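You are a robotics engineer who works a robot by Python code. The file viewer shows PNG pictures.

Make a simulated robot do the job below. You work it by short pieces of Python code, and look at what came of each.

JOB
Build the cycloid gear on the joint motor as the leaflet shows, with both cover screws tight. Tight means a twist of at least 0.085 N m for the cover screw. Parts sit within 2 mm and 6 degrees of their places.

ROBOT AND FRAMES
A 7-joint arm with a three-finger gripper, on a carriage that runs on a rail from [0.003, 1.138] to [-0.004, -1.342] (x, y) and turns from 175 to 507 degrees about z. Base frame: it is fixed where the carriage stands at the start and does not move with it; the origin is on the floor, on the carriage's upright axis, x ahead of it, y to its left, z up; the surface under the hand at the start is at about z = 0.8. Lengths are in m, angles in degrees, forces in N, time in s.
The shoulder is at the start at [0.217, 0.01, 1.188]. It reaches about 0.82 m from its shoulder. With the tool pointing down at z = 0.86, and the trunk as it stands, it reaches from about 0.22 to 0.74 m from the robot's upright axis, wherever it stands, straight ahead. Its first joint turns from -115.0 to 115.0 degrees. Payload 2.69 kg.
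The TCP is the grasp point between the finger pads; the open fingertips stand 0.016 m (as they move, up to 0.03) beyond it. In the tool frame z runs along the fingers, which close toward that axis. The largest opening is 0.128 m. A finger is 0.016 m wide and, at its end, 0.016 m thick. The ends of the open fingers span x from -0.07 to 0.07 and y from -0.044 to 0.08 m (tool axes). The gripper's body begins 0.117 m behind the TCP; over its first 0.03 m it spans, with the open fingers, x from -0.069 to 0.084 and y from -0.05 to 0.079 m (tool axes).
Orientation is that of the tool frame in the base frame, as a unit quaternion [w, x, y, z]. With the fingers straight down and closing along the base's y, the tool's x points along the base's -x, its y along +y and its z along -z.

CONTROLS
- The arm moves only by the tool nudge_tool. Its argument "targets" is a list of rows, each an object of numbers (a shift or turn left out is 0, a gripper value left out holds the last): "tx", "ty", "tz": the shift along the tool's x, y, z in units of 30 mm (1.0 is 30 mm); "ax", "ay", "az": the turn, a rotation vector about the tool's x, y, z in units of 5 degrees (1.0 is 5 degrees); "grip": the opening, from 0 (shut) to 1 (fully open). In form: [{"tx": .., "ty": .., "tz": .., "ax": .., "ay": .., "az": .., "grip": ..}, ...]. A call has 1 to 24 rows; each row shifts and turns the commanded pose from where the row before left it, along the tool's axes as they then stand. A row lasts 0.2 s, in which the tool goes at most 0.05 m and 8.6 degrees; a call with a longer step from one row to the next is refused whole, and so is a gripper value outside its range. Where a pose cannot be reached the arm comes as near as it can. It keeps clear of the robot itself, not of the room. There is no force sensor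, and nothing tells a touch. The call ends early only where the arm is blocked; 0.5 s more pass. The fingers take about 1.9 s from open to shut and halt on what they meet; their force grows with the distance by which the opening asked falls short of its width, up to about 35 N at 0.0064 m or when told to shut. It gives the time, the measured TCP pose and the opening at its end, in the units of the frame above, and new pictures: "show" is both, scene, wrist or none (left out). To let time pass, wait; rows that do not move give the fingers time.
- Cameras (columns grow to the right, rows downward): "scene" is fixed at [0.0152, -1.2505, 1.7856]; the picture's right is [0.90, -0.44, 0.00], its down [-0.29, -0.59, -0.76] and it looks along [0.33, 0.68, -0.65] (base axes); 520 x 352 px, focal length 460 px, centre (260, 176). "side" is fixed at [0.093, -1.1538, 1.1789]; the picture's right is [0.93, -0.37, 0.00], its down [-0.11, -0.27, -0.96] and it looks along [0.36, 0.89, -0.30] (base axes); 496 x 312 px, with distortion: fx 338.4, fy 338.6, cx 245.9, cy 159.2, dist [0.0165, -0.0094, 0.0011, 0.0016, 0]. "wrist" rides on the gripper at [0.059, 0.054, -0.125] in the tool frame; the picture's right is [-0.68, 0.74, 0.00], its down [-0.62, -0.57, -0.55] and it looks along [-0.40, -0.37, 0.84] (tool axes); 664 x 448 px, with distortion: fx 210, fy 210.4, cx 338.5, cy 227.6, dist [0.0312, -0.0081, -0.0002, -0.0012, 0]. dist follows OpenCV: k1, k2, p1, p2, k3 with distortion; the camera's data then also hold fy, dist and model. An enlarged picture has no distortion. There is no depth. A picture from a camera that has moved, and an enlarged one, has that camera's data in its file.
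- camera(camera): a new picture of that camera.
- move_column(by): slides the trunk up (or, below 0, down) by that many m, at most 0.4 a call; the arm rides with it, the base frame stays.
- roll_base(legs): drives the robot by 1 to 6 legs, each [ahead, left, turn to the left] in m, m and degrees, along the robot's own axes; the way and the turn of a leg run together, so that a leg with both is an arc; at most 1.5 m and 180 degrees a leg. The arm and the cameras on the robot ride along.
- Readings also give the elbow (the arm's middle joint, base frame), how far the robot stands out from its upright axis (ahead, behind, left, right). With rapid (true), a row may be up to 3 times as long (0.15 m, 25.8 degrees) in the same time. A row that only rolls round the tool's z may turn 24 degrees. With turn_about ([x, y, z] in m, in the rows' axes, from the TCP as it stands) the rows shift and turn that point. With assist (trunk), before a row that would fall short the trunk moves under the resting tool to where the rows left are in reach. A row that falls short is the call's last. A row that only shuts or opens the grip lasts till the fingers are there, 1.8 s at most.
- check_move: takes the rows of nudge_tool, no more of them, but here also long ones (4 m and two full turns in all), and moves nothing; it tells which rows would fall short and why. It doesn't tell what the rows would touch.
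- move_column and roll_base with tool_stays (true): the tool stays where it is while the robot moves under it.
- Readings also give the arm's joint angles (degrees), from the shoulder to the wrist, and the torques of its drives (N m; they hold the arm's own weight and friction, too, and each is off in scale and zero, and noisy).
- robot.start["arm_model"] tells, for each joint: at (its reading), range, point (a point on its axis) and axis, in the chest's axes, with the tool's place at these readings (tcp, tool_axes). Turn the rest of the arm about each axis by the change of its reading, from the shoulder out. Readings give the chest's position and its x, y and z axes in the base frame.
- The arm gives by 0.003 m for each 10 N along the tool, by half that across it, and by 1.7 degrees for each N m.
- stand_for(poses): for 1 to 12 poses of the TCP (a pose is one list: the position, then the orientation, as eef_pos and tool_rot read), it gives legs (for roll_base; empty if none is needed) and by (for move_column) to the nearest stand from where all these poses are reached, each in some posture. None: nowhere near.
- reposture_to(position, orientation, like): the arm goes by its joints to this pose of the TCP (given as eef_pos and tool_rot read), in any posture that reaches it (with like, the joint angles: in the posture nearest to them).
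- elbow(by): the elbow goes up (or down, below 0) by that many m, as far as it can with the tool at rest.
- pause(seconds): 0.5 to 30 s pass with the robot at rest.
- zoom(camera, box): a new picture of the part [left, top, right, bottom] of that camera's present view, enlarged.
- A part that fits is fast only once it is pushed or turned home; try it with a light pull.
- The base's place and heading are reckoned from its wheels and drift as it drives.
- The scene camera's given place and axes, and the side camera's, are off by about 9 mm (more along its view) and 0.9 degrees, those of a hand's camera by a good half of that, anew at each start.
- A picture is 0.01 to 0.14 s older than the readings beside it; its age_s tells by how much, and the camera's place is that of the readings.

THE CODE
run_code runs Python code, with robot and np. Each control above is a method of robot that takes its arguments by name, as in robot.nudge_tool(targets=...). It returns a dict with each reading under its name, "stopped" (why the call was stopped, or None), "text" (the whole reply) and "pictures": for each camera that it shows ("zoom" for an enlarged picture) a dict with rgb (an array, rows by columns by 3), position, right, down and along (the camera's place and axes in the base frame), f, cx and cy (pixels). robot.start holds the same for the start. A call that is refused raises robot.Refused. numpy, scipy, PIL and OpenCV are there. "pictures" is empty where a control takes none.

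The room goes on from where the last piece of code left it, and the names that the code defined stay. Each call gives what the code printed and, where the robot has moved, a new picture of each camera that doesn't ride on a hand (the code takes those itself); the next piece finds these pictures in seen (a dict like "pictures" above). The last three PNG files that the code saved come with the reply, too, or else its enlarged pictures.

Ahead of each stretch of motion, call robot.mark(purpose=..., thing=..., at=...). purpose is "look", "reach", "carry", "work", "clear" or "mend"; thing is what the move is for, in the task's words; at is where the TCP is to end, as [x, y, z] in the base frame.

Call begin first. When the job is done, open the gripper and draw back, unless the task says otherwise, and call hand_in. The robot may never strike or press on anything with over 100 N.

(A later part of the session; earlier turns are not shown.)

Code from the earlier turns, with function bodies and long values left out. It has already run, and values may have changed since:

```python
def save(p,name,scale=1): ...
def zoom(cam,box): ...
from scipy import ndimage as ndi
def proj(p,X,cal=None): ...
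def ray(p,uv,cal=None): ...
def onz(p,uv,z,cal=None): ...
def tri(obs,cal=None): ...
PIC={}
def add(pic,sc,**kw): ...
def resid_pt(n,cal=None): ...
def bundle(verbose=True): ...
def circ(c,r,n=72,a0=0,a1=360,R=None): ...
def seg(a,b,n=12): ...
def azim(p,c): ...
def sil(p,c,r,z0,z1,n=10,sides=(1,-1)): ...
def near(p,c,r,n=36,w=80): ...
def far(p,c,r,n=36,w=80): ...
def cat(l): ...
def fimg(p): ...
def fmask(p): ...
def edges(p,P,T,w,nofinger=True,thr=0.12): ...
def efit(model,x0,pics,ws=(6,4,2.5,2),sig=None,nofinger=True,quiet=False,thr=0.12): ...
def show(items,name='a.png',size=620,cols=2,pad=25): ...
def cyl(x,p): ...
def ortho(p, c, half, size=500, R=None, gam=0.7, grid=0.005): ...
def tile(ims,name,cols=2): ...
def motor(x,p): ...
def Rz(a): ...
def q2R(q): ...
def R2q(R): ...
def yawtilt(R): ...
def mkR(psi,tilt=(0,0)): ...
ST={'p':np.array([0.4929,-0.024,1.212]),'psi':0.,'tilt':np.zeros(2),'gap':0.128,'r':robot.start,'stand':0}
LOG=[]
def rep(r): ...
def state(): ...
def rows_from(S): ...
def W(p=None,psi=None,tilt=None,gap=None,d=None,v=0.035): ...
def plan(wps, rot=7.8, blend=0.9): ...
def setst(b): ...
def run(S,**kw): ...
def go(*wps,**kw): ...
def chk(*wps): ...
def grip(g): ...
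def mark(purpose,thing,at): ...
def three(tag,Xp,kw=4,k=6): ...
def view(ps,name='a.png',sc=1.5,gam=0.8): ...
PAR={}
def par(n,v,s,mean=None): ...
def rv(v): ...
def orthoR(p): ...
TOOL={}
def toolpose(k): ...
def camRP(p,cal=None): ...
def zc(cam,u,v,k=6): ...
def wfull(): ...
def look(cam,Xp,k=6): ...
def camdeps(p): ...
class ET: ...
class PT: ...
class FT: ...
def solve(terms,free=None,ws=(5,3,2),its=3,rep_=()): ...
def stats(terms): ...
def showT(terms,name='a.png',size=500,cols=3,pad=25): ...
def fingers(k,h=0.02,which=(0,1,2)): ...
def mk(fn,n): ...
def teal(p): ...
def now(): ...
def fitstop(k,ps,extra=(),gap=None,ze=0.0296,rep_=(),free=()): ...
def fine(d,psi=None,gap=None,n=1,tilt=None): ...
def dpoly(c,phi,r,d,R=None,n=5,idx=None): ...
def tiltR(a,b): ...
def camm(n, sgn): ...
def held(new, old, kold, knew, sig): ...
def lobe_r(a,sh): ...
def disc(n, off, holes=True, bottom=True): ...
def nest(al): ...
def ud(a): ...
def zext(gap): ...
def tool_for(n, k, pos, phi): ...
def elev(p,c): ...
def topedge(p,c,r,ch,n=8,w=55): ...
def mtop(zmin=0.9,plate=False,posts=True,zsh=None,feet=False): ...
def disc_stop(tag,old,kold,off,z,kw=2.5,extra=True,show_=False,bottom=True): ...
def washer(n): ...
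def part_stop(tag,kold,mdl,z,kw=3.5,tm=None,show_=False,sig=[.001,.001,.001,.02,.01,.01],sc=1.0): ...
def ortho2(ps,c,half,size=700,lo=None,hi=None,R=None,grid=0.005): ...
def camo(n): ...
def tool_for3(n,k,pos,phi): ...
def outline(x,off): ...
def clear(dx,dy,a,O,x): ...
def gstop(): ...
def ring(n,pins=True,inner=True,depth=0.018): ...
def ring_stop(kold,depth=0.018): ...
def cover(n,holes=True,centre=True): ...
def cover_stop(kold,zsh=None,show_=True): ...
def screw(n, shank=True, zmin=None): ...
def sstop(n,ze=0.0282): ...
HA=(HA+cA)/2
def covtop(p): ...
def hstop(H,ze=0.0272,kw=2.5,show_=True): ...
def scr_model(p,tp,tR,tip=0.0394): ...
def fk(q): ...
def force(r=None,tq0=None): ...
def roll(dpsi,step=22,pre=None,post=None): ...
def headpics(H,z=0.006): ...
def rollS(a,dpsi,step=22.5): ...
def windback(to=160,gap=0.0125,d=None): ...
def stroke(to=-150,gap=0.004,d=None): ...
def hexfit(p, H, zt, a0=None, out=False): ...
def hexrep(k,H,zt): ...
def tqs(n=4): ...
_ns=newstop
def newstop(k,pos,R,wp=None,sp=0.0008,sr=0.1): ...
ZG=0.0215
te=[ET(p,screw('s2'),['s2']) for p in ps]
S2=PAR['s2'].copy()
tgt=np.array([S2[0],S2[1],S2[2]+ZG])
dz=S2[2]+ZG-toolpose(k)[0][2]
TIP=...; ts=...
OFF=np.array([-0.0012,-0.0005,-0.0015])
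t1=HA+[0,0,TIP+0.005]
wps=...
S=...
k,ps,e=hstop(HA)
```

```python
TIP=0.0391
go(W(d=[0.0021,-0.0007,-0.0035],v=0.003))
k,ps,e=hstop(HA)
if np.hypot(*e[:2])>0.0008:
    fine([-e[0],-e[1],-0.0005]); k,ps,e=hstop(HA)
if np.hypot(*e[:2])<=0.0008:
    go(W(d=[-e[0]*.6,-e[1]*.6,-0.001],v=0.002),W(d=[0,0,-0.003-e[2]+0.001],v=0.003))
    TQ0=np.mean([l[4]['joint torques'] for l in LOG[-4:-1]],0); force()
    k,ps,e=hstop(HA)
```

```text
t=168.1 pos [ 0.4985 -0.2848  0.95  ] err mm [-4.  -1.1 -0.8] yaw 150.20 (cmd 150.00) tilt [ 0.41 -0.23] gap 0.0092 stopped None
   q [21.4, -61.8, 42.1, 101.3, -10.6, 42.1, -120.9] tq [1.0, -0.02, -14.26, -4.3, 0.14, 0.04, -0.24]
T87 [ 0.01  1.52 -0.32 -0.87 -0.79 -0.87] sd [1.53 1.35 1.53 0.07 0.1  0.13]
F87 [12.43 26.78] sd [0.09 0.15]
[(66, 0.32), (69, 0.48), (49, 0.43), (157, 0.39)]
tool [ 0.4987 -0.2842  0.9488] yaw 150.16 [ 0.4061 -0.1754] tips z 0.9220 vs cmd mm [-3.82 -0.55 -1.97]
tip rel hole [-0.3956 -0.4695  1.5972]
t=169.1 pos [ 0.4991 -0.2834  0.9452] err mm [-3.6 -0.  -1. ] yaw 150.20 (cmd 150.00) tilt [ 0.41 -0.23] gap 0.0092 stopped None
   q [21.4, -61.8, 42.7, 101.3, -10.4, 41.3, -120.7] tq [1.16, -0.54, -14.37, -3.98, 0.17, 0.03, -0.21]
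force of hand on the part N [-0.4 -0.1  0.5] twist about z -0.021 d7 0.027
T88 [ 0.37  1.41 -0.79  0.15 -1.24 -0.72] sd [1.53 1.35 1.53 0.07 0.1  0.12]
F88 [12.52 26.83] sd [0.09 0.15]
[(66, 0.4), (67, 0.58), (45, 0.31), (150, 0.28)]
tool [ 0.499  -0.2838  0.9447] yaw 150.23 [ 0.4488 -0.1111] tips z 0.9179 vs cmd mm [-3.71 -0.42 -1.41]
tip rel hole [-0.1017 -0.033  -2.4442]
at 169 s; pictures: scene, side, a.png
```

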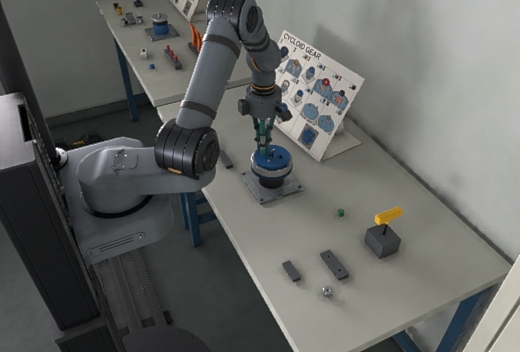

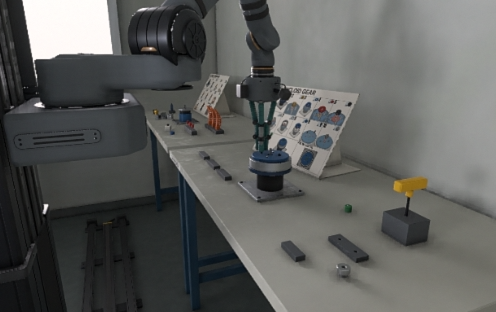

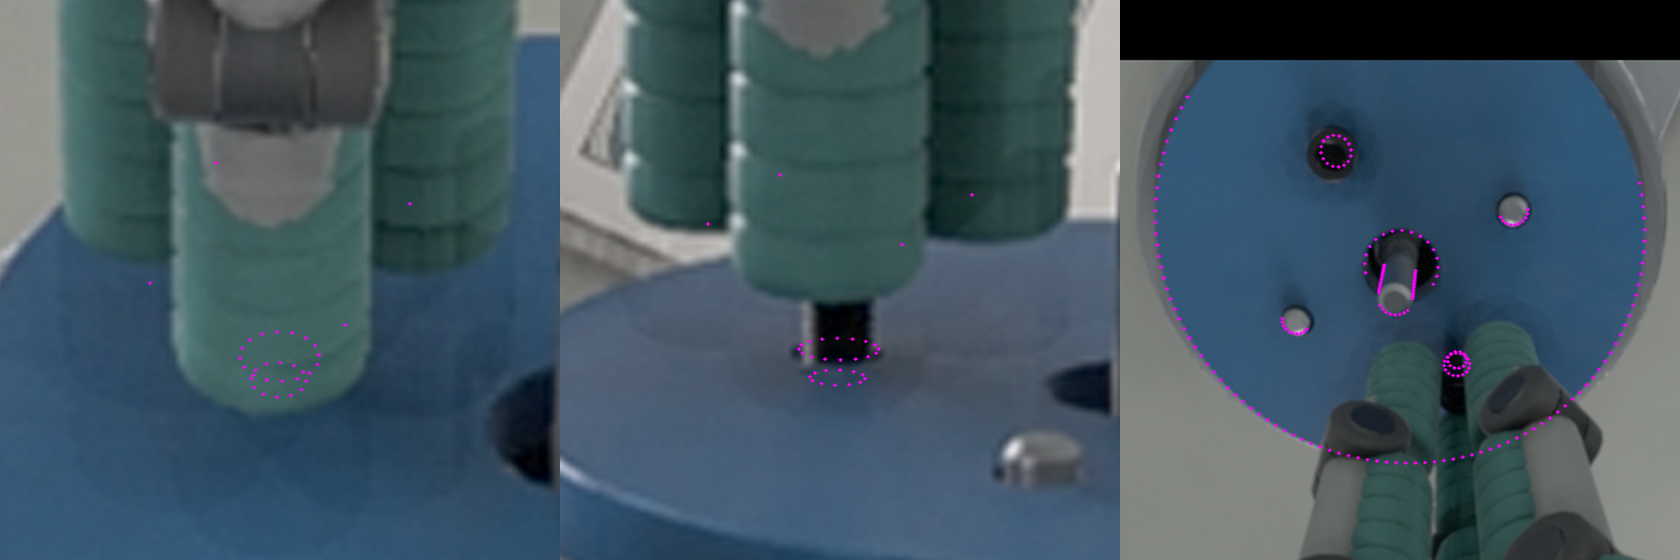

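```python
TQ0=np.mean([l[4]['joint torques'] for l in LOG[-3:]],0)
go(W(d=[0,0,-0.0068],v=0.003)); w=force(); k,ps=headpics(HA); 
if -9<w[2]<-1.0:
    mark('work','second cover screw',ST['p']-[0,0,0.003])
    roll(-280,pre=[0,0,-0.0005]); force(); k,ps=headpics(HA); hexrep(k,HA,0.0092)
```

```text
t=170.1 pos [ 0.4996 -0.2831  0.9389] err mm [-3.1  0.3 -0.5] yaw 150.20 (cmd 150.00) tilt [ 0.49 -0.37] gap 0.0097 stopped None
   q [21.5, -61.9, 43.6, 101.2, -10.1, 40.4, -120.4] tq [0.2, 0.24, -11.87, -3.54, 0.19, 0.14, -0.27]
force of hand on the part N [ 0.5  0.6 -5.9] twist about z 0.044 d7 -0.057
T89 [ 0.25  2.13 -0.52 -0.95 -1.06  0.13] sd [1.51 1.36 1.54 0.06 0.09 0.11]
F89 [12.51 27.19] sd [0.09 0.15]
[(65, 0.33), (66, 0.44), (47, 0.56), (151, 0.34)]
tool [ 0.4992 -0.2838  0.9393] yaw 150.17 [ 0.4748 -0.209 ] tips z 0.9121 vs cmd mm [-3.56 -0.42 -0.05]
tool rel hole [-0.0267 -0.3429 31.2182]
t=173.6 pos [ 0.4999 -0.2834  0.9378] err mm [-2.8 -0.  -1.1] yaw -129.95 (cmd -130.00) tilt [-0.06 -0.41] gap 0.0097 stopped None
   q [21.4, -62.0, 45.0, 101.2, -10.3, 38.8, 161.0] tq [0.84, -0.6, -13.19, -3.49, 0.2, 0.04, -0.19]
force of hand on the part N [-0.4  0.4 -3.2] twist about z -0.016 d7 0.023
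T90 [ 1.02  1.08  0.41 -0.74 -0.87  0.75] sd [1.42 1.49 1.53 0.08 0.08 0.14]
F90 [12.1  27.63] sd [0.09 0.19]
[(71, 0.86), (73, 0.35), (55, 0.77), (149, 0.43)]
tool [ 0.4991 -0.2838  0.9386] yaw -129.93 [ 0.0638 -0.3272] tips z 0.9110 vs cmd mm [-3.6  -0.35 -0.27]
tool rel hole [-0.0673 -0.2721 30.497 ]
stop 90 hex 35 rel hand 44.9 score 26.7 0.0028 [ 0.  -1.5]
at 174 s; pictures: scene, side, a.png
```

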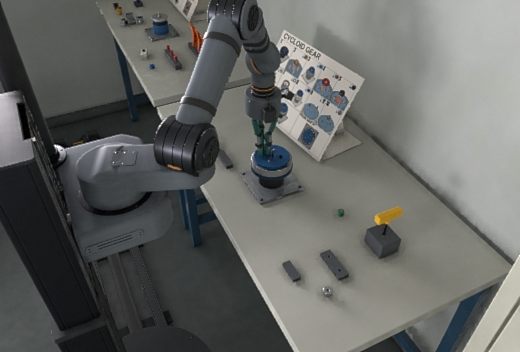

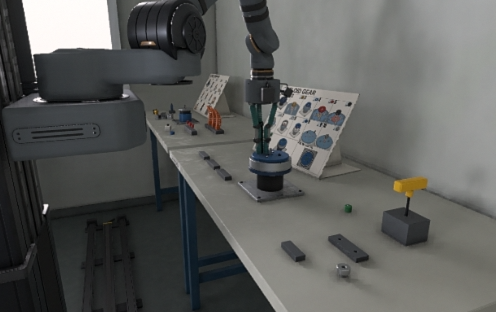

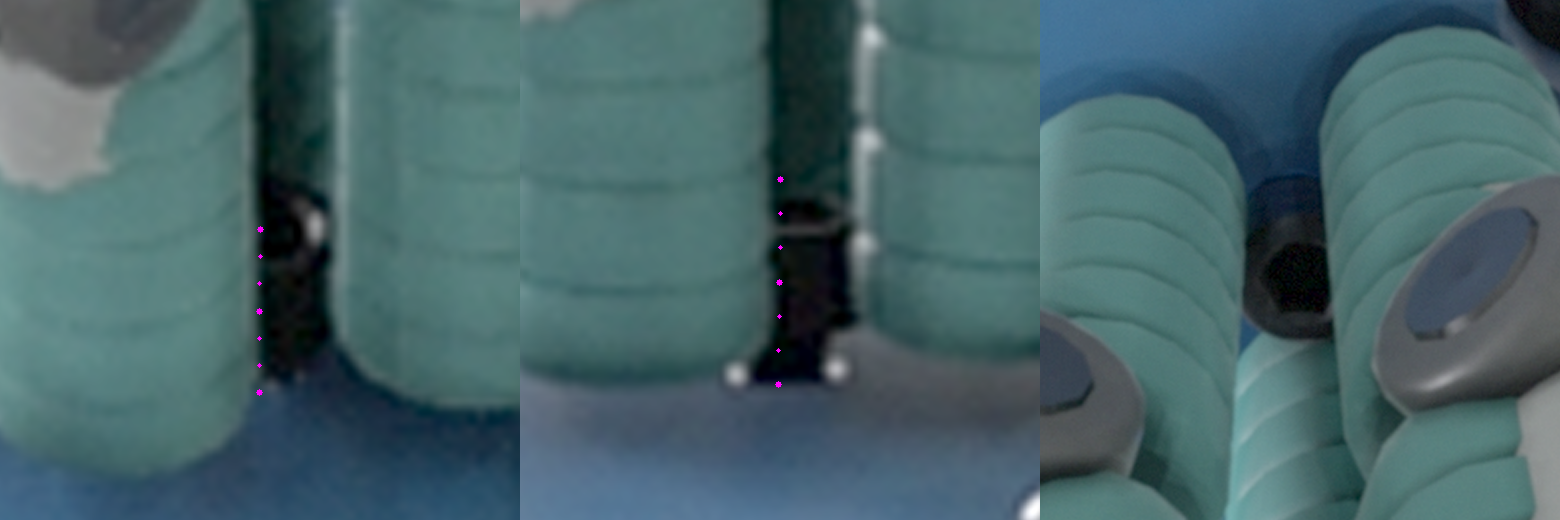

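```python
import inspect
print(ST['p'],ST['psi'],ST['tilt'],ST['gap'])
mark('work','cover screw 2',ST['p'])
windback(to=190)
k,ps=headpics(HA)
```

```text
[ 0.5027 -0.2834  0.9389] -130.0 [0. 0.] 0.004
t=177.2 pos [ 0.5    -0.2845  0.9372] err mm [-2.7 -1.1 -1.7] yaw -169.45 (cmd 190.00) tilt [0.09 0.24] gap 0.0127 stopped None
   q [21.9, -62.2, 45.3, 99.9, -10.1, 40.5, -160.8] tq [0.66, -0.26, -14.4, -4.1, 0.09, 0.01, -0.18]
T91 [ 0.83  0.14  0.11 -0.35 -0.6  -0.1 ] sd [1.44 1.57 1.55 0.08 0.07 0.11]
F91 [14.35 28.03] sd [0.08 0.17]
[(73, 0.62), (60, 0.62), (55, 0.75), (136, 0.4)]
tool [ 0.5001 -0.2836  0.9378] yaw -169.43 [0.1848 0.2439] tips z 0.9098 vs cmd mm [-2.65 -0.24 -1.05]
tool rel hole [ 0.8885 -0.1537 29.717 ]
at 177 s; pictures: scene, side, a.png
```

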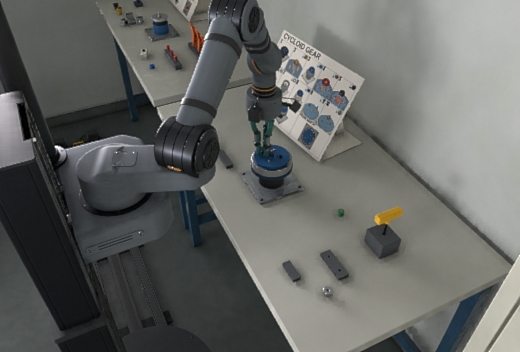

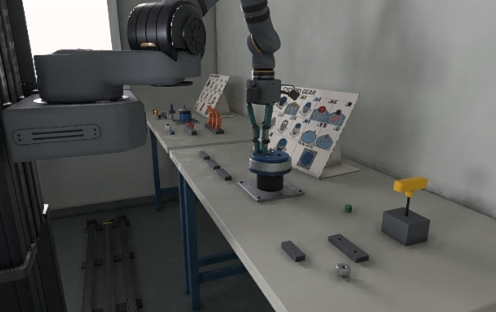

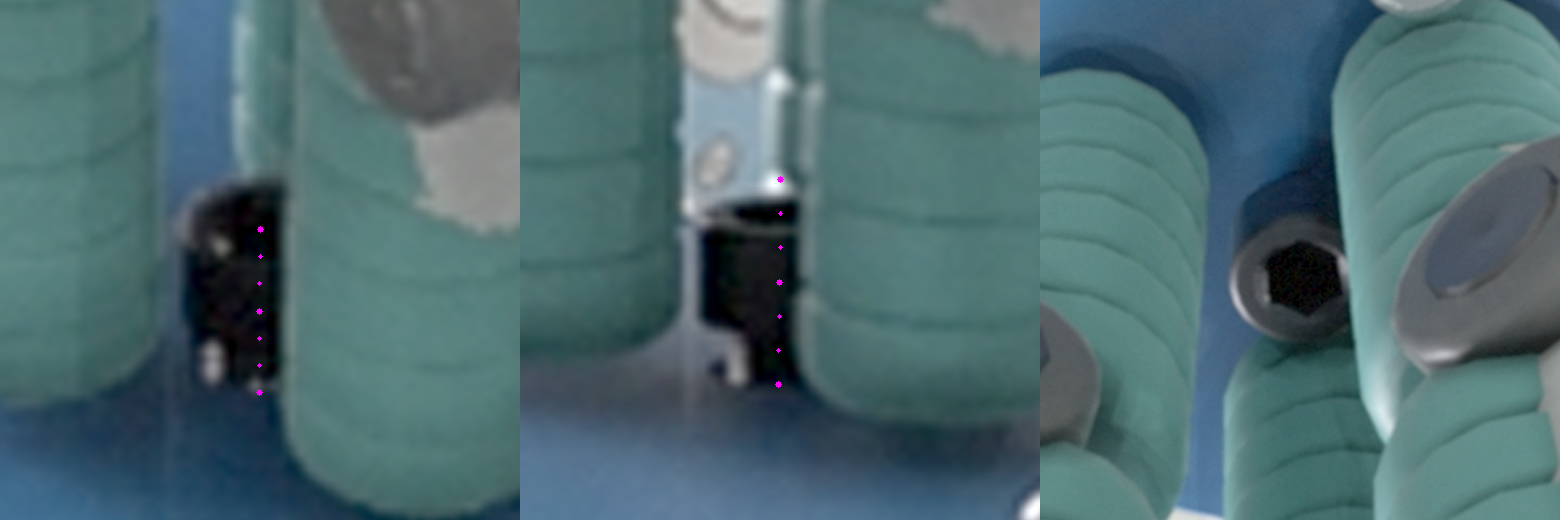

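```python
stroke(to=-130)
force()
windback(to=190)
k,ps=headpics(HA)
```

```text
t=181.4 pos [ 0.5003 -0.2836  0.9358] err mm [-2.4 -0.2 -3.1] yaw -129.69 (cmd -130.00) tilt [ 0.15 -0.06] gap 0.0095 stopped None
   q [19.7, -59.7, 44.4, 102.4, -9.7, 38.4, 160.0] tq [-0.19, -0.08, -16.04, -6.02, 0.13, -0.38, -0.26]
force of hand on the part N [1.8 2.2 3.4] twist about z 0.046 d7 -0.047
t=185.1 pos [ 0.4998 -0.284   0.9377] err mm [-2.9 -0.6 -1.2] yaw -169.45 (cmd 190.00) tilt [ 0.27 -0.44] gap 0.0128 stopped None
   q [21.9, -62.5, 44.8, 100.6, -10.4, 39.7, -160.1] tq [0.7, -0.41, -14.59, -3.95, -0.01, 0.02, -0.21]
T93 [ 0.68  0.31 -0.38 -0.44 -0.2   0.02] sd [1.43 1.56 1.55 0.08 0.07 0.11]
F93 [14.5  28.04] sd [0.08 0.17]
[(74, 0.63), (61, 0.61), (56, 0.85), (138, 0.36)]
tool [ 0.5    -0.2836  0.9374] yaw -169.45 [ 0.2985 -0.3945] tips z 0.9094 vs cmd mm [-2.72 -0.17 -1.43]
tool rel hole [ 0.8202 -0.0844 29.3378]
at 185 s; pictures: scene, side, a.png
```

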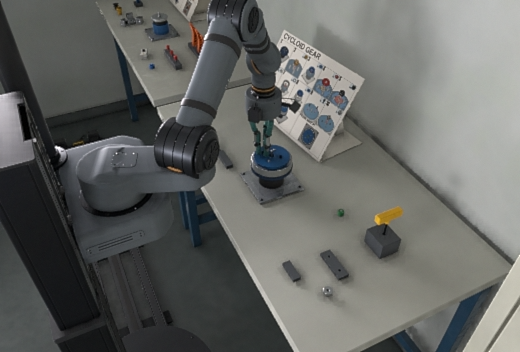

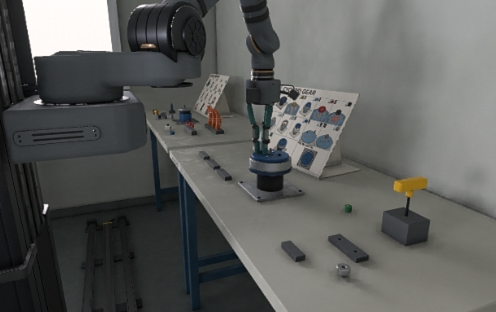

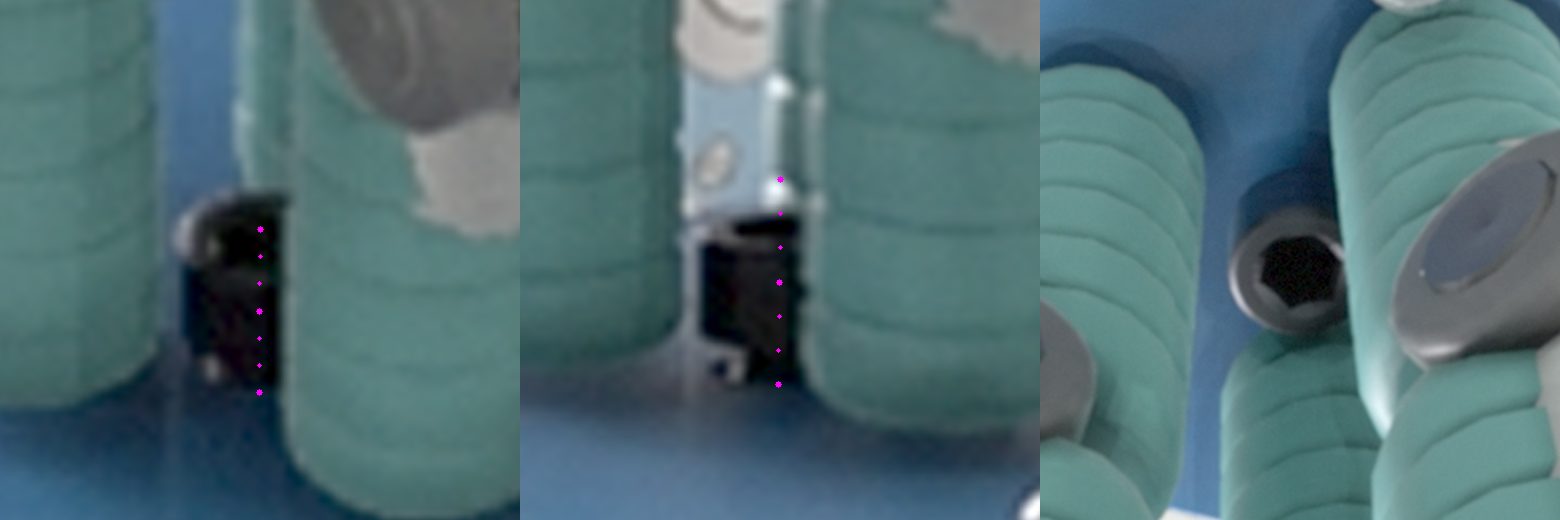

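```python
stroke(to=-130,d=np.array([-0.0003,0,0.0008]))
force()
windback(to=190)
k,ps=headpics(HA)
hexrep(k,HA,0.0073)
```

```text
t=189.4 pos [ 0.5    -0.2837  0.938 ] err mm [-2.4 -0.3 -1.7] yaw -129.69 (cmd -130.00) tilt [ 0.05 -0.1 ] gap 0.0099 stopped None
   q [20.5, -60.8, 45.3, 101.9, -9.8, 37.8, 160.4] tq [0.63, 0.04, -15.61, -5.18, 0.0, -0.15, -0.28]
force of hand on the part N [1.2 0.5 3. ] twist about z 0.066 d7 -0.067
t=193.1 pos [ 0.4997 -0.2839  0.9387] err mm [-2.7 -0.5 -1. ] yaw -169.45 (cmd 190.00) tilt [0.23 0.02] gap 0.0127 stopped None
   q [24.6, -65.7, 47.0, 98.5, -10.1, 40.1, -160.0] tq [0.71, -0.13, -14.93, -3.92, 0.16, 0.13, -0.23]
T95 [ 0.22  0.97 -0.31 -1.41 -0.99  0.26] sd [1.46 1.56 1.54 0.08 0.07 0.12]
F95 [14.58 27.67] sd [0.08 0.16]
[(69, 0.51), (68, 0.81), (61, 0.76), (145, 0.51)]
tool [ 0.4981 -0.2837  0.9384] yaw -169.35 [0.2701 0.0669] tips z 0.9107 vs cmd mm [-4.33 -0.33 -1.24]
tool rel hole [-1.0888 -0.2481 30.3229]
stop 95 hex 51 rel hand 40.4 score 43.2 0.0028 [ 1.5 -1.5]
at 193 s; pictures: scene, side, a.png
```

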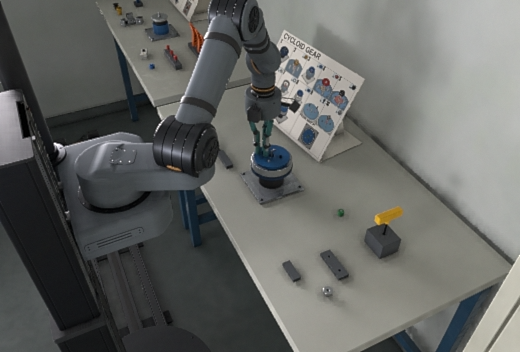

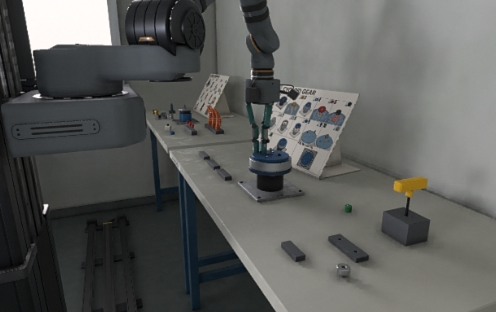

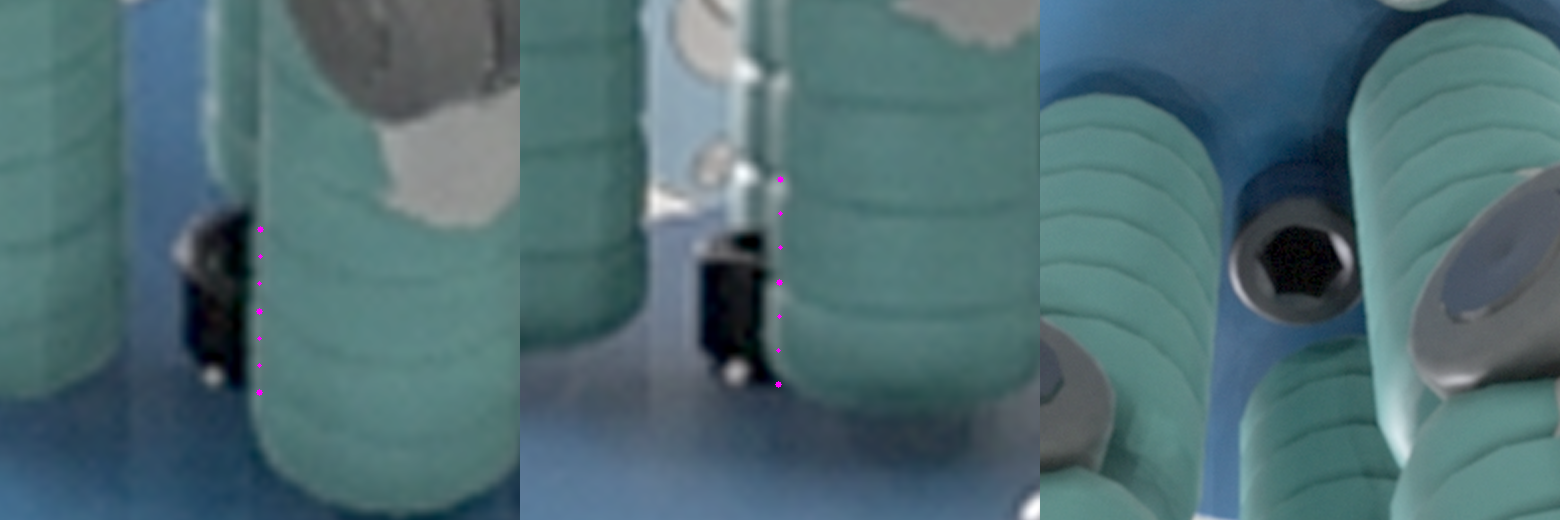

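```python
stroke(to=-130,d=np.array([0.0006,0,0.0]))
force()
windback(to=190)
k,ps=headpics(HA)
hexrep(k,HA,0.0064)
```

```text
t=197.2 pos [ 0.4999 -0.2827  0.9367] err mm [-3.1  0.7 -3. ] yaw -129.95 (cmd -130.00) tilt [-0.1  -0.05] gap 0.0096 stopped None
   q [22.6, -63.3, 46.2, 99.7, -10.1, 39.6, 160.4] tq [-0.38, -0.04, -16.48, -6.37, 0.11, -0.52, -0.18]
force of hand on the part N [2.4 2.7 3.9] twist about z -0.025 d7 0.033
t=200.9 pos [ 0.5002 -0.2839  0.9386] err mm [-2.8 -0.5 -1.1] yaw -169.45 (cmd 190.00) tilt [ 0.01 -0.11] gap 0.013 stopped None
   q [25.1, -66.2, 48.2, 97.7, -10.2, 39.4, -159.3] tq [0.98, -0.26, -15.08, -3.86, 0.0, 0.07, -0.19]
T97 [ 0.7   0.43 -0.11 -0.31 -0.17  0.1 ] sd [1.45 1.56 1.54 0.08 0.07 0.12]
F97 [14.6 27.9] sd [0.08 0.16]
[(74, 0.51), (71, 0.66), (61, 0.77), (139, 0.48)]
tool [ 0.4998 -0.283   0.9385] yaw -169.50 [ 0.0858 -0.0701] tips z 0.9106 vs cmd mm [-3.18  0.36 -1.18]
tool rel hole [ 0.656   0.4445 30.3899]
stop 97 hex 25 rel hand 14.5 score 33.9 0.0028 [ 0.  -1.5]
at 201 s; pictures: scene, side, a.png
```

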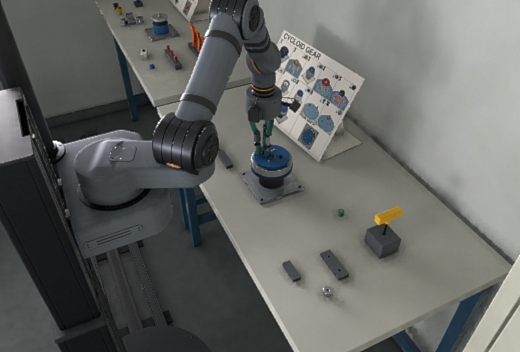

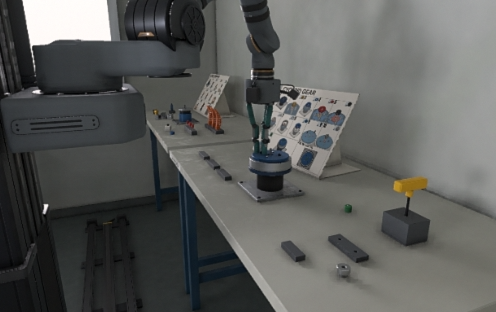

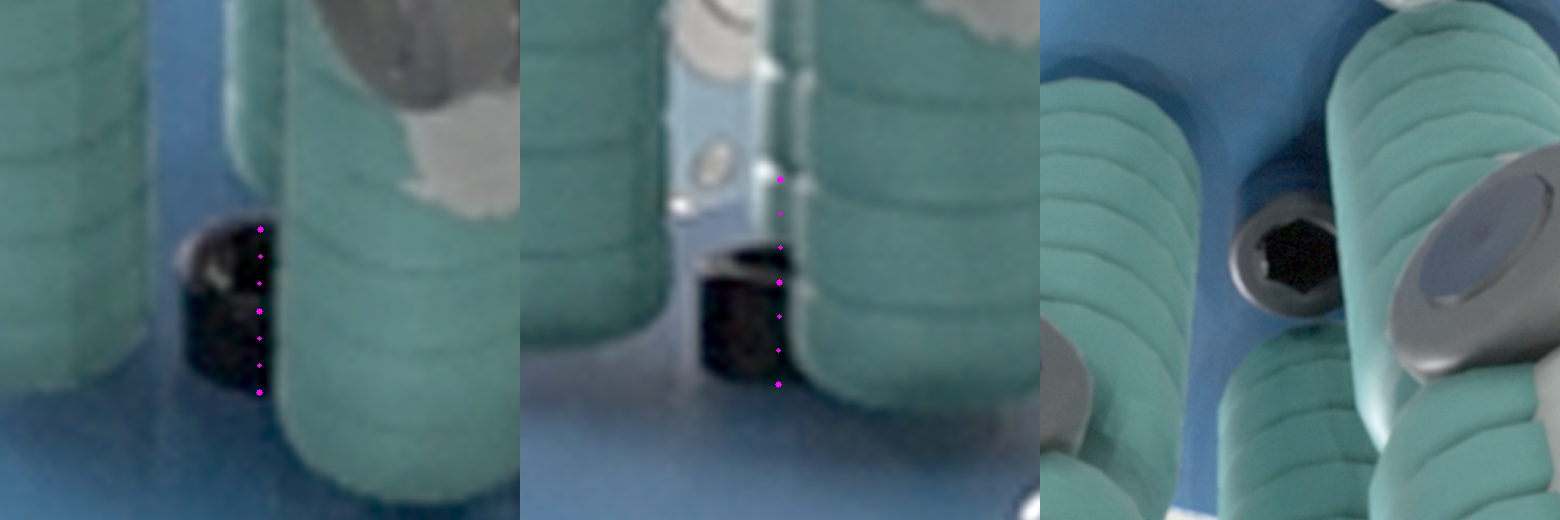

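```python
stroke(to=-40)
force()
k,ps=headpics(HA)
hexrep(k,HA,0.006)
```

```text
t=204.4 pos [ 0.4996 -0.2837  0.9385] err mm [-3.4 -0.3 -1.2] yaw -39.52 (cmd -40.00) tilt [ 0.22 -0.08] gap 0.0085 stopped None
   q [23.9, -64.7, 47.0, 98.9, -9.9, 39.4, 70.0] tq [0.33, -0.42, -16.25, -5.84, 0.16, -0.47, -0.22]
force of hand on the part N [1.6 2.  3.4] twist about z 0.010 d7 -0.007
T98 [ 0.42  0.43 -0.85 -1.41 -0.69 -0.2 ] sd [1.63 1.54 1.68 0.08 0.12 0.15]
F98 [12.27 27.56] sd [0.09 0.19]
[(65, 0.61), (70, 0.51), (51, 0.98), (65, 0.29)]
tool [ 0.4992 -0.2838  0.9382] yaw -39.44 [ 0.211  -0.0227] tips z 0.9107 vs cmd mm [-3.78 -0.36 -1.42]
tool rel hole [ 0.0612 -0.2744 30.1466]
stop 98 hex 32 rel hand 11.4 score 21.1 0.0028 [-1.5  1.5]
at 204 s; pictures: scene, side, a.png
```

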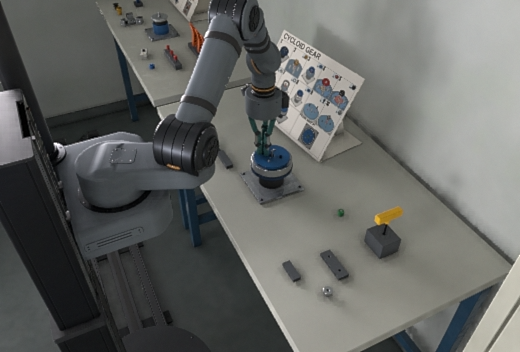

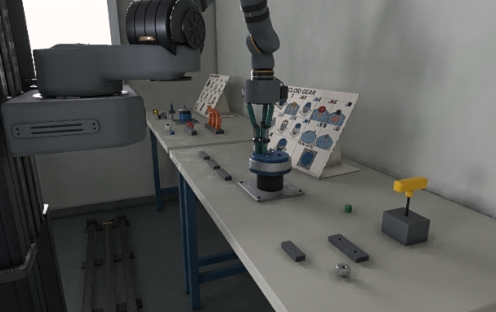

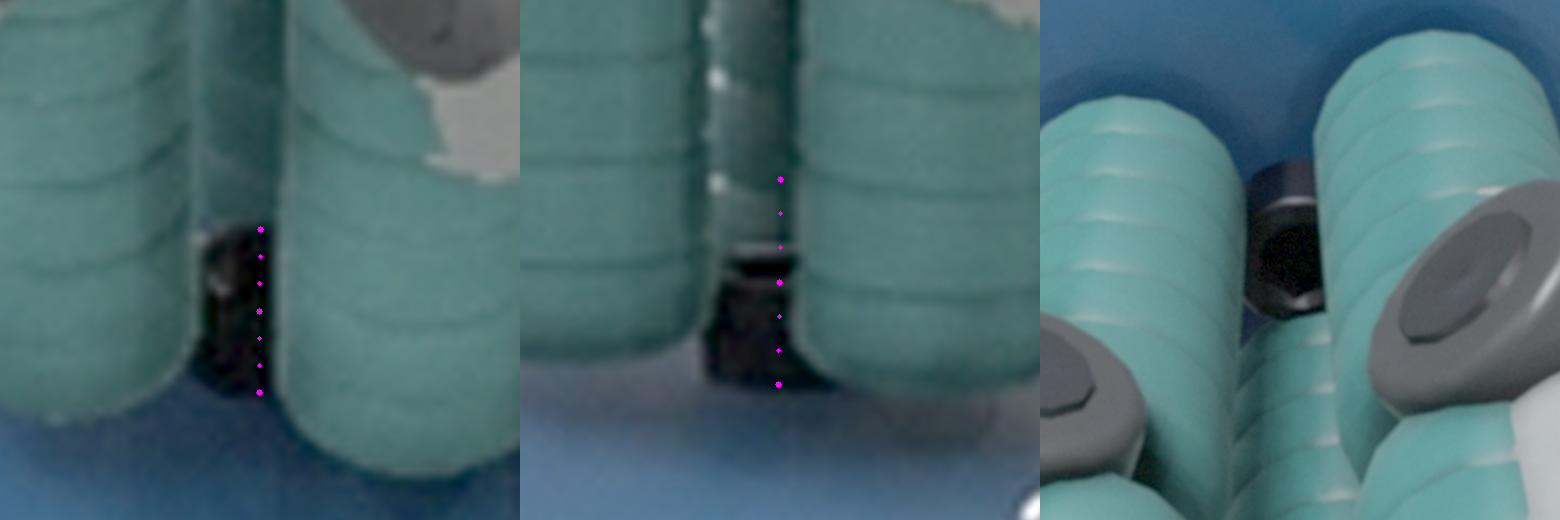

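```python
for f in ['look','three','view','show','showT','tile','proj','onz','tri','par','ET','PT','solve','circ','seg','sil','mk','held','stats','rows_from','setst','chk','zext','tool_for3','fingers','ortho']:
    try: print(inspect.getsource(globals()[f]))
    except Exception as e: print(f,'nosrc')
KX=np.array([0.668,-0.664,0.885])
pKs=look('scene',KX,6); pKd=look('side',KX,6); pKd2=look('side',KX+[0,0,0.02],6); pKd3=look('side',KX-[0,0,0.035],6)
view([pKs,pKd],'a.png',1.5)
```

```text
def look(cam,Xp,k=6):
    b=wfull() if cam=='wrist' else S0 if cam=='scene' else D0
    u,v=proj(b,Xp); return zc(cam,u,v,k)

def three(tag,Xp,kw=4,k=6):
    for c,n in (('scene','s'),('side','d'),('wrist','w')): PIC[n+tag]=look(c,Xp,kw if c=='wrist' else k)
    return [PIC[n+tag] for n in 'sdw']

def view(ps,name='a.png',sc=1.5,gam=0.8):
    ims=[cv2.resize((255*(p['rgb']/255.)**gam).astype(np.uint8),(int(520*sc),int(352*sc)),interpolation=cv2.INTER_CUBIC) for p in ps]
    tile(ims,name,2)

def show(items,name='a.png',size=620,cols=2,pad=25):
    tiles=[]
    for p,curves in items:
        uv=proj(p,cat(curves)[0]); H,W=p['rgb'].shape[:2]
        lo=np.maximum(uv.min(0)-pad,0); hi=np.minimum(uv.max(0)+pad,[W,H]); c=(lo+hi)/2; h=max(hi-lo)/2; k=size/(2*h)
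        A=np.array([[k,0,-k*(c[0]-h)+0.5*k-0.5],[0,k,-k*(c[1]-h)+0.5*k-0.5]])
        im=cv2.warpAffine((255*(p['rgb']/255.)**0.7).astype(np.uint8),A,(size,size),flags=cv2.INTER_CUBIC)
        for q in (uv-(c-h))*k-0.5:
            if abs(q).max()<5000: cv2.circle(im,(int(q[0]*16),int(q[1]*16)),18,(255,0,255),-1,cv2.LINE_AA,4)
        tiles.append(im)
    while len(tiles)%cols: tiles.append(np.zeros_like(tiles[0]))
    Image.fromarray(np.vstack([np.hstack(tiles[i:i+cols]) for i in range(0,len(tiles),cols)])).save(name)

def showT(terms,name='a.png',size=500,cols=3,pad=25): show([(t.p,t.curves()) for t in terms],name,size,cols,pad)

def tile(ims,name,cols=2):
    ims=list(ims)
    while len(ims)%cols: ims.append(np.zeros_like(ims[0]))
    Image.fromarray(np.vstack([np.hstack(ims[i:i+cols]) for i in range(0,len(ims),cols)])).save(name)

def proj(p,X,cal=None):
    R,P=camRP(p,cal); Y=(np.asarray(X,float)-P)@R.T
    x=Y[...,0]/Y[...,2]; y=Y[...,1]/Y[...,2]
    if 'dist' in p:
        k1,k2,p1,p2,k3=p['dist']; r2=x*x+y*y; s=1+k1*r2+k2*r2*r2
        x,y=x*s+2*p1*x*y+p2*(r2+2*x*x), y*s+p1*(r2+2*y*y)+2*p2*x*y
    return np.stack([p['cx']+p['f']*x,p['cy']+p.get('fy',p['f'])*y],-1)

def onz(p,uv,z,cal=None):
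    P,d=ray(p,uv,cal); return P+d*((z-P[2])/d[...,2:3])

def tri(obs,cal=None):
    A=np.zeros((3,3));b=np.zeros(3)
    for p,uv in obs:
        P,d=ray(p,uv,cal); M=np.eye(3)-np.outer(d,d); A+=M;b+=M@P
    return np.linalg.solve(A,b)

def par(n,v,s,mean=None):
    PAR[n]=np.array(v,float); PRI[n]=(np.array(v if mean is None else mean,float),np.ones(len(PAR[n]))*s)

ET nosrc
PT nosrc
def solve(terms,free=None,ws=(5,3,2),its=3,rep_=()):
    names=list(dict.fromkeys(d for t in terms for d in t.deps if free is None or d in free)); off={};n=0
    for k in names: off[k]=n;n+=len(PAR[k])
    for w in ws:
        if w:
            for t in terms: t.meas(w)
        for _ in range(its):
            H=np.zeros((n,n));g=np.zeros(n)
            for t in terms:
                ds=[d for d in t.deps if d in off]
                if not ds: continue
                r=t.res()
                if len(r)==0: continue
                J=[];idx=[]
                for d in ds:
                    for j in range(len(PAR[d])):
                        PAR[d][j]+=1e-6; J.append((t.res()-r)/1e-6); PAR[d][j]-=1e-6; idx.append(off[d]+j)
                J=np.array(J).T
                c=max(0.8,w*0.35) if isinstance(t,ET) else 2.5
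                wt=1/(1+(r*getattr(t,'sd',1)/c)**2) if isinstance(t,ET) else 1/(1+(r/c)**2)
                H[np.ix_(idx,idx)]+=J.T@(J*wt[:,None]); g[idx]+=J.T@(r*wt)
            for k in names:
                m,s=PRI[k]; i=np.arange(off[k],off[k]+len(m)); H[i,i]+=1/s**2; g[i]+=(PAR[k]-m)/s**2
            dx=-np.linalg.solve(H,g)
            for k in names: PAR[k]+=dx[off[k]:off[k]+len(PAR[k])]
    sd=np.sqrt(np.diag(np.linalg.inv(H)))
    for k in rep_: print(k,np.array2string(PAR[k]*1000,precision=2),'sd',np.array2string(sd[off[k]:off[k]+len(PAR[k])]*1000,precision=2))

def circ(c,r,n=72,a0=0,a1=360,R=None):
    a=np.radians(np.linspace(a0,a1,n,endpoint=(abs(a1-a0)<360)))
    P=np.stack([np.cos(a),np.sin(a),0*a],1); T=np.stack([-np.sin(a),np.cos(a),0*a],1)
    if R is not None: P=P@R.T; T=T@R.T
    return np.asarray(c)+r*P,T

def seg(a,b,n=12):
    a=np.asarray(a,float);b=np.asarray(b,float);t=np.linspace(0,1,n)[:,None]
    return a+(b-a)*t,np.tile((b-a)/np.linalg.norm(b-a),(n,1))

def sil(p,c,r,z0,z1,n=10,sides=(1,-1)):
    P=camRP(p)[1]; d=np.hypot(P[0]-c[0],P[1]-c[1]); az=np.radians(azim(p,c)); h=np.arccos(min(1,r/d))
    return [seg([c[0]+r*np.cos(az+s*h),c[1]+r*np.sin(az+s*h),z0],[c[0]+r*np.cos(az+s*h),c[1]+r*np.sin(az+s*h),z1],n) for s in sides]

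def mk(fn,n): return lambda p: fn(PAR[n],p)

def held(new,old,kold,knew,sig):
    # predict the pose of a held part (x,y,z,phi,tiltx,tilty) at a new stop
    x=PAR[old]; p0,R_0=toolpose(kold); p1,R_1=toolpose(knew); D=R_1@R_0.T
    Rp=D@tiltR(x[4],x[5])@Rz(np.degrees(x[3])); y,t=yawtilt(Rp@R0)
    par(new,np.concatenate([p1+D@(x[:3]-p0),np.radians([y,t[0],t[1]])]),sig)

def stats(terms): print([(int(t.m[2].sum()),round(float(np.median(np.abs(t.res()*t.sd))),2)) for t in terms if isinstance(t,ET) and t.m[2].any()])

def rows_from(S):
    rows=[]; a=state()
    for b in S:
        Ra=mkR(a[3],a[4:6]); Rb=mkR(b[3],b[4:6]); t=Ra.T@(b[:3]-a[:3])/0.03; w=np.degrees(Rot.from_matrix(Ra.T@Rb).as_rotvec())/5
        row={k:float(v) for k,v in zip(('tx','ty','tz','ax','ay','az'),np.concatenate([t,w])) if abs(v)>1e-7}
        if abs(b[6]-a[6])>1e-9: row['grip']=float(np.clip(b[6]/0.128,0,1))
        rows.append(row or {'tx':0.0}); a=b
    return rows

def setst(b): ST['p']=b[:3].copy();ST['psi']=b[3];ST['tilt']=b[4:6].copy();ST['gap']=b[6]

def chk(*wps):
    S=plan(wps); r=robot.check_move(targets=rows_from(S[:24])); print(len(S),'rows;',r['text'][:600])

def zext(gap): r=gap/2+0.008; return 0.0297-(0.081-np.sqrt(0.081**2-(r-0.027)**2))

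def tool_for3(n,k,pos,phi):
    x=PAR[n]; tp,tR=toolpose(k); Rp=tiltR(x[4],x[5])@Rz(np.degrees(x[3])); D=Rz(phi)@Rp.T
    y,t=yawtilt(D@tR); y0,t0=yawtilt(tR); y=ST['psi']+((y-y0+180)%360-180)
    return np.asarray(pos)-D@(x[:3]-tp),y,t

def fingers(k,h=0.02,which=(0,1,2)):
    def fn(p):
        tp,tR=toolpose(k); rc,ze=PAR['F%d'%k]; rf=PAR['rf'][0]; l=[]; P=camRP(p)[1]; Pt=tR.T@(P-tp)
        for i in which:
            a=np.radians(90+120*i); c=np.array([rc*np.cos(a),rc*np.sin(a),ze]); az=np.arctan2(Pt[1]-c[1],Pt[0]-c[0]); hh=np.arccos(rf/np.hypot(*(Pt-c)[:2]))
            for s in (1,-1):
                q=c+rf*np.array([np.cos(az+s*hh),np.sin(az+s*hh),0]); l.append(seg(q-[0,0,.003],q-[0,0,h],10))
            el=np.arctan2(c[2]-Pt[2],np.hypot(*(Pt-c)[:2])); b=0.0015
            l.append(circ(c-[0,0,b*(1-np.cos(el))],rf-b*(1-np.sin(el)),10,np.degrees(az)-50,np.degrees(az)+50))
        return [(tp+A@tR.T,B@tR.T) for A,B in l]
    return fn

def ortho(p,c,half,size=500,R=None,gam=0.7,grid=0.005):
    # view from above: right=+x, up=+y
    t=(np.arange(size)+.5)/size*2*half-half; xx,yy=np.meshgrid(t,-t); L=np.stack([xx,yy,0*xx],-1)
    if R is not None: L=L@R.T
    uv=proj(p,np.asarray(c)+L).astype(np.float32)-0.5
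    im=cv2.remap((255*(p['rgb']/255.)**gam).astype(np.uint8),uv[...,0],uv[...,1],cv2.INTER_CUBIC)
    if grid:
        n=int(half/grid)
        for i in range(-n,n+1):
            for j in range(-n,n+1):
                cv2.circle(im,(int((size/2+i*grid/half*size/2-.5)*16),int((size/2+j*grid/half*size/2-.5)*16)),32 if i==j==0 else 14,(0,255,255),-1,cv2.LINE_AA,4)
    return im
at 204 s; pictures: a.png
```

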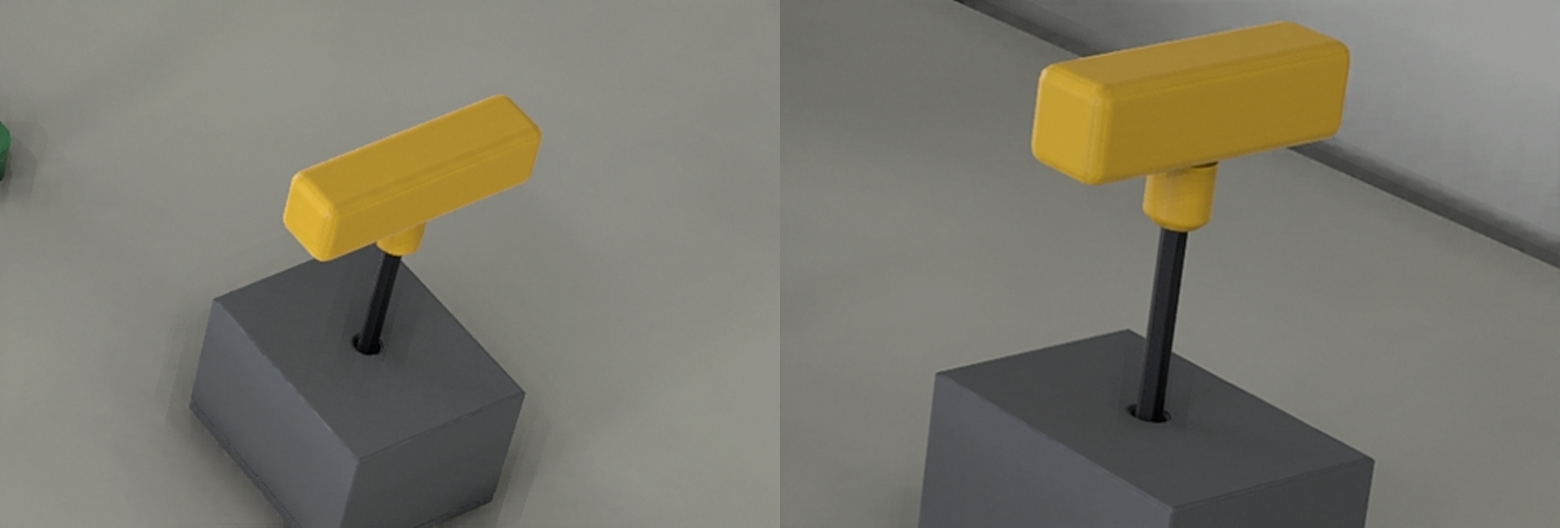

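```python
print([k for k in PAR.keys()][-60:]); print([k for k in PIC if 'K' in k])
view([PIC['w1K'],PIC['w81K']],'a.png',1.5)
```

```text
['T64', 'F64', 'T65', 'F65', 'T66', 'F66', 'T67', 'F67', 'T68', 'F68', 'T69', 'F69', 'T70', 'F70', 'T71', 'F71', 'T72', 'F72', 'T73', 'F73', 'T74', 'F74', 'T75', 'F75', 'T76', 'F76', 'T77', 'F77', 'T78', 'F78', 'T80', 'F80', 'T81', 'F81', 'T82', 'F82', 'T83', 'F83', 'T84', 'F84', 'T86', 'F86', 'T87', 'F87', 'T88', 'F88', 'T89', 'F89', 'T90', 'F90', 'T91', 'F91', 'T93', 'F93', 'T95', 'F95', 'T97', 'F97', 'T98', 'F98']
['w1K', 'sK', 'dK', 'w81K']
at 204 s; pictures: a.png
```

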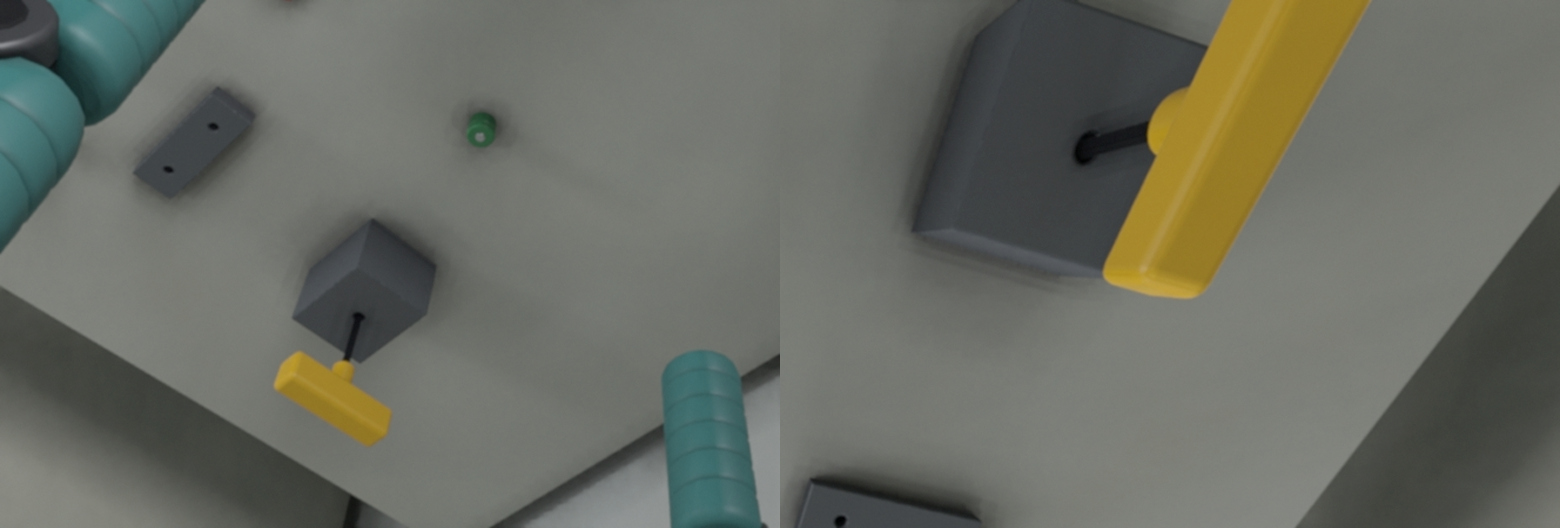

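```python
def yel(p):
    q=dict(p); a=ndi.gaussian_filter(p['rgb'].astype(np.float32),(0.7,0.7,0)); R,Gc,B=a[...,0],a[...,1],a[...,2]
    t=np.clip((R-B)/(R+12),0,0.55)*8
    q['fi']=np.stack([t,0.3*np.sqrt(Gc+4),0*t],-1); return q
def kpose(n):
    x=PAR[n]; return x[:3],tiltR(x[4],x[5])@Rz(np.degrees(x[3]))
def rbox(p,c,R,h,rho,n=12):
    Pl=R.T@(camRP(p)[1]-c); l=[]; hi=np.array(h)-rho
    for e in range(3):
        i,j=[a for a in range(3) if a!=e]
        for si in (1,-1):
            for sj in (1,-1):
                m=np.zeros(3); m[i]=si*hi[i]; m[j]=sj*hi[j]; v=Pl-m; v[e]=0; d=np.linalg.norm(v); a0=np.arctan2(v[j],v[i]); hh=np.arccos(rho/d)
                key=(id(p['rgb']),e,si,sj)
                if key not in SILC:
                    SILC[key]=[s for s in (1,-1) if si*np.cos(a0+s*hh)>0 and sj*np.sin(a0+s*hh)>0]
                for s in SILC[key]:
                    q=m.copy(); q[i]+=rho*np.cos(a0+s*hh); q[j]+=rho*np.sin(a0+s*hh); a=q.copy();b=q.copy(); a[e]=-hi[e]+.001;b[e]=hi[e]-.001
                    l.append(seg(a,b,n*2 if e==0 else n//2))
    return [(c+A@R.T,B@R.T) for A,B in l]
SILC={}
def lsil(p,c,R,r,z0,z1,n=10):
    Pl=R.T@(camRP(p)[1]-c); az=np.arctan2(Pl[1],Pl[0]); hh=np.arccos(r/np.hypot(*Pl[:2])); l=[]
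    for s in (1,-1):
        q=r*np.array([np.cos(az+s*hh),np.sin(az+s*hh),0]); l.append(seg(q+[0,0,z0],q+[0,0,z1],n))
    return [(c+A@R.T,B@R.T) for A,B in l]
def handle(n):
    def fn(p):
        c,R=kpose(n); g=PAR['kH']; return rbox(p,c,R,g[:3],g[3])
    return fn
def collar(n,zt=-0.014):
    def fn(p):
        c,R=kpose(n); g=PAR['kC']; az=np.degrees(np.arctan2(*(R.T@(camRP(p)[1]-c))[1::-1]))
        return lsil(p,c,R,g[0],g[1]+.003,zt,6)
    return fn
def kshaft(n,z0,z1,m=16):
    def fn(p):
        c,R=kpose(n); g=PAR['kS']; Pl=R.T@(camRP(p)[1]-c); az=np.arctan2(Pl[1],Pl[0]); l=[]
        va=g[1]+np.radians(np.arange(6)*60.); V=np.stack([np.cos(va),np.sin(va),0*va],1)*g[0]/np.cos(np.pi/6); lat=V@[-np.sin(az),np.cos(az),0]
        for q in (V[lat.argmax()],V[lat.argmin()]): l.append(seg(q+[0,0,z0],q+[0,0,z1],m))
        return [(c+A@R.T,B@R.T) for A,B in l]
    return fn
def khole(p):
    x=PAR['kB']; return [circ(x[:3],x[3],14,azim(p,x)-100,azim(p,x)+100),circ(x[:3],x[3],4,azim(p,x)+100,azim(p,x)+120),circ(x[:3],x[3],4,azim(p,x)-120,azim(p,x)-100)]
# starting values from picked points
sc=1/1.5
hole=tri([(pKs,np.array([367,345.])*sc),(pKd,np.array([1149-780,413.])*sc)]); print('hole',hole)
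e1=tri([(pKs,np.array([308,218.])*sc),(pKd,np.array([1066-780,126.])*sc)]); print('end face centre',e1)
cb=tri([(pKs,np.array([395,247.])*sc),(pKd,np.array([1176-780,222.])*sc)]); print('collar bottom',cb)
par('K0',[cb[0],cb[1],e1[2],np.arctan2(cb[1]-e1[1],cb[0]-e1[0]),0,0],[.003,.003,.003,.1,.03,.03])
par('kH',[0.0375,0.01,0.011,0.003],[.004,.002,.002,.001]); par('kC',[0.0065,cb[2]-e1[2]],[.002,.0001]); par('kS',[0.0025,0.],[.0002,.001]); par('kB',[*hole,0.004],[.002,.002,.002,.001])
print(PAR['K0'])
ps=[pKs,pKd,PIC['w1K'],PIC['w81K']]
show([(p,handle('K0')(p)+collar('K0')(p)+kshaft('K0',-.055,-.03)(p)+khole(p)) for p in ps],'a.png',600,2)
```

```text
hole [ 0.6823 -0.6546  0.8314]
end face centre [ 0.6359 -0.6618  0.9167]
collar bottom [ 0.6733 -0.6625  0.887 ]
[ 0.6733 -0.6625  0.9167 -0.0196  0.      0.    ]
at 204 s; pictures: a.png
```

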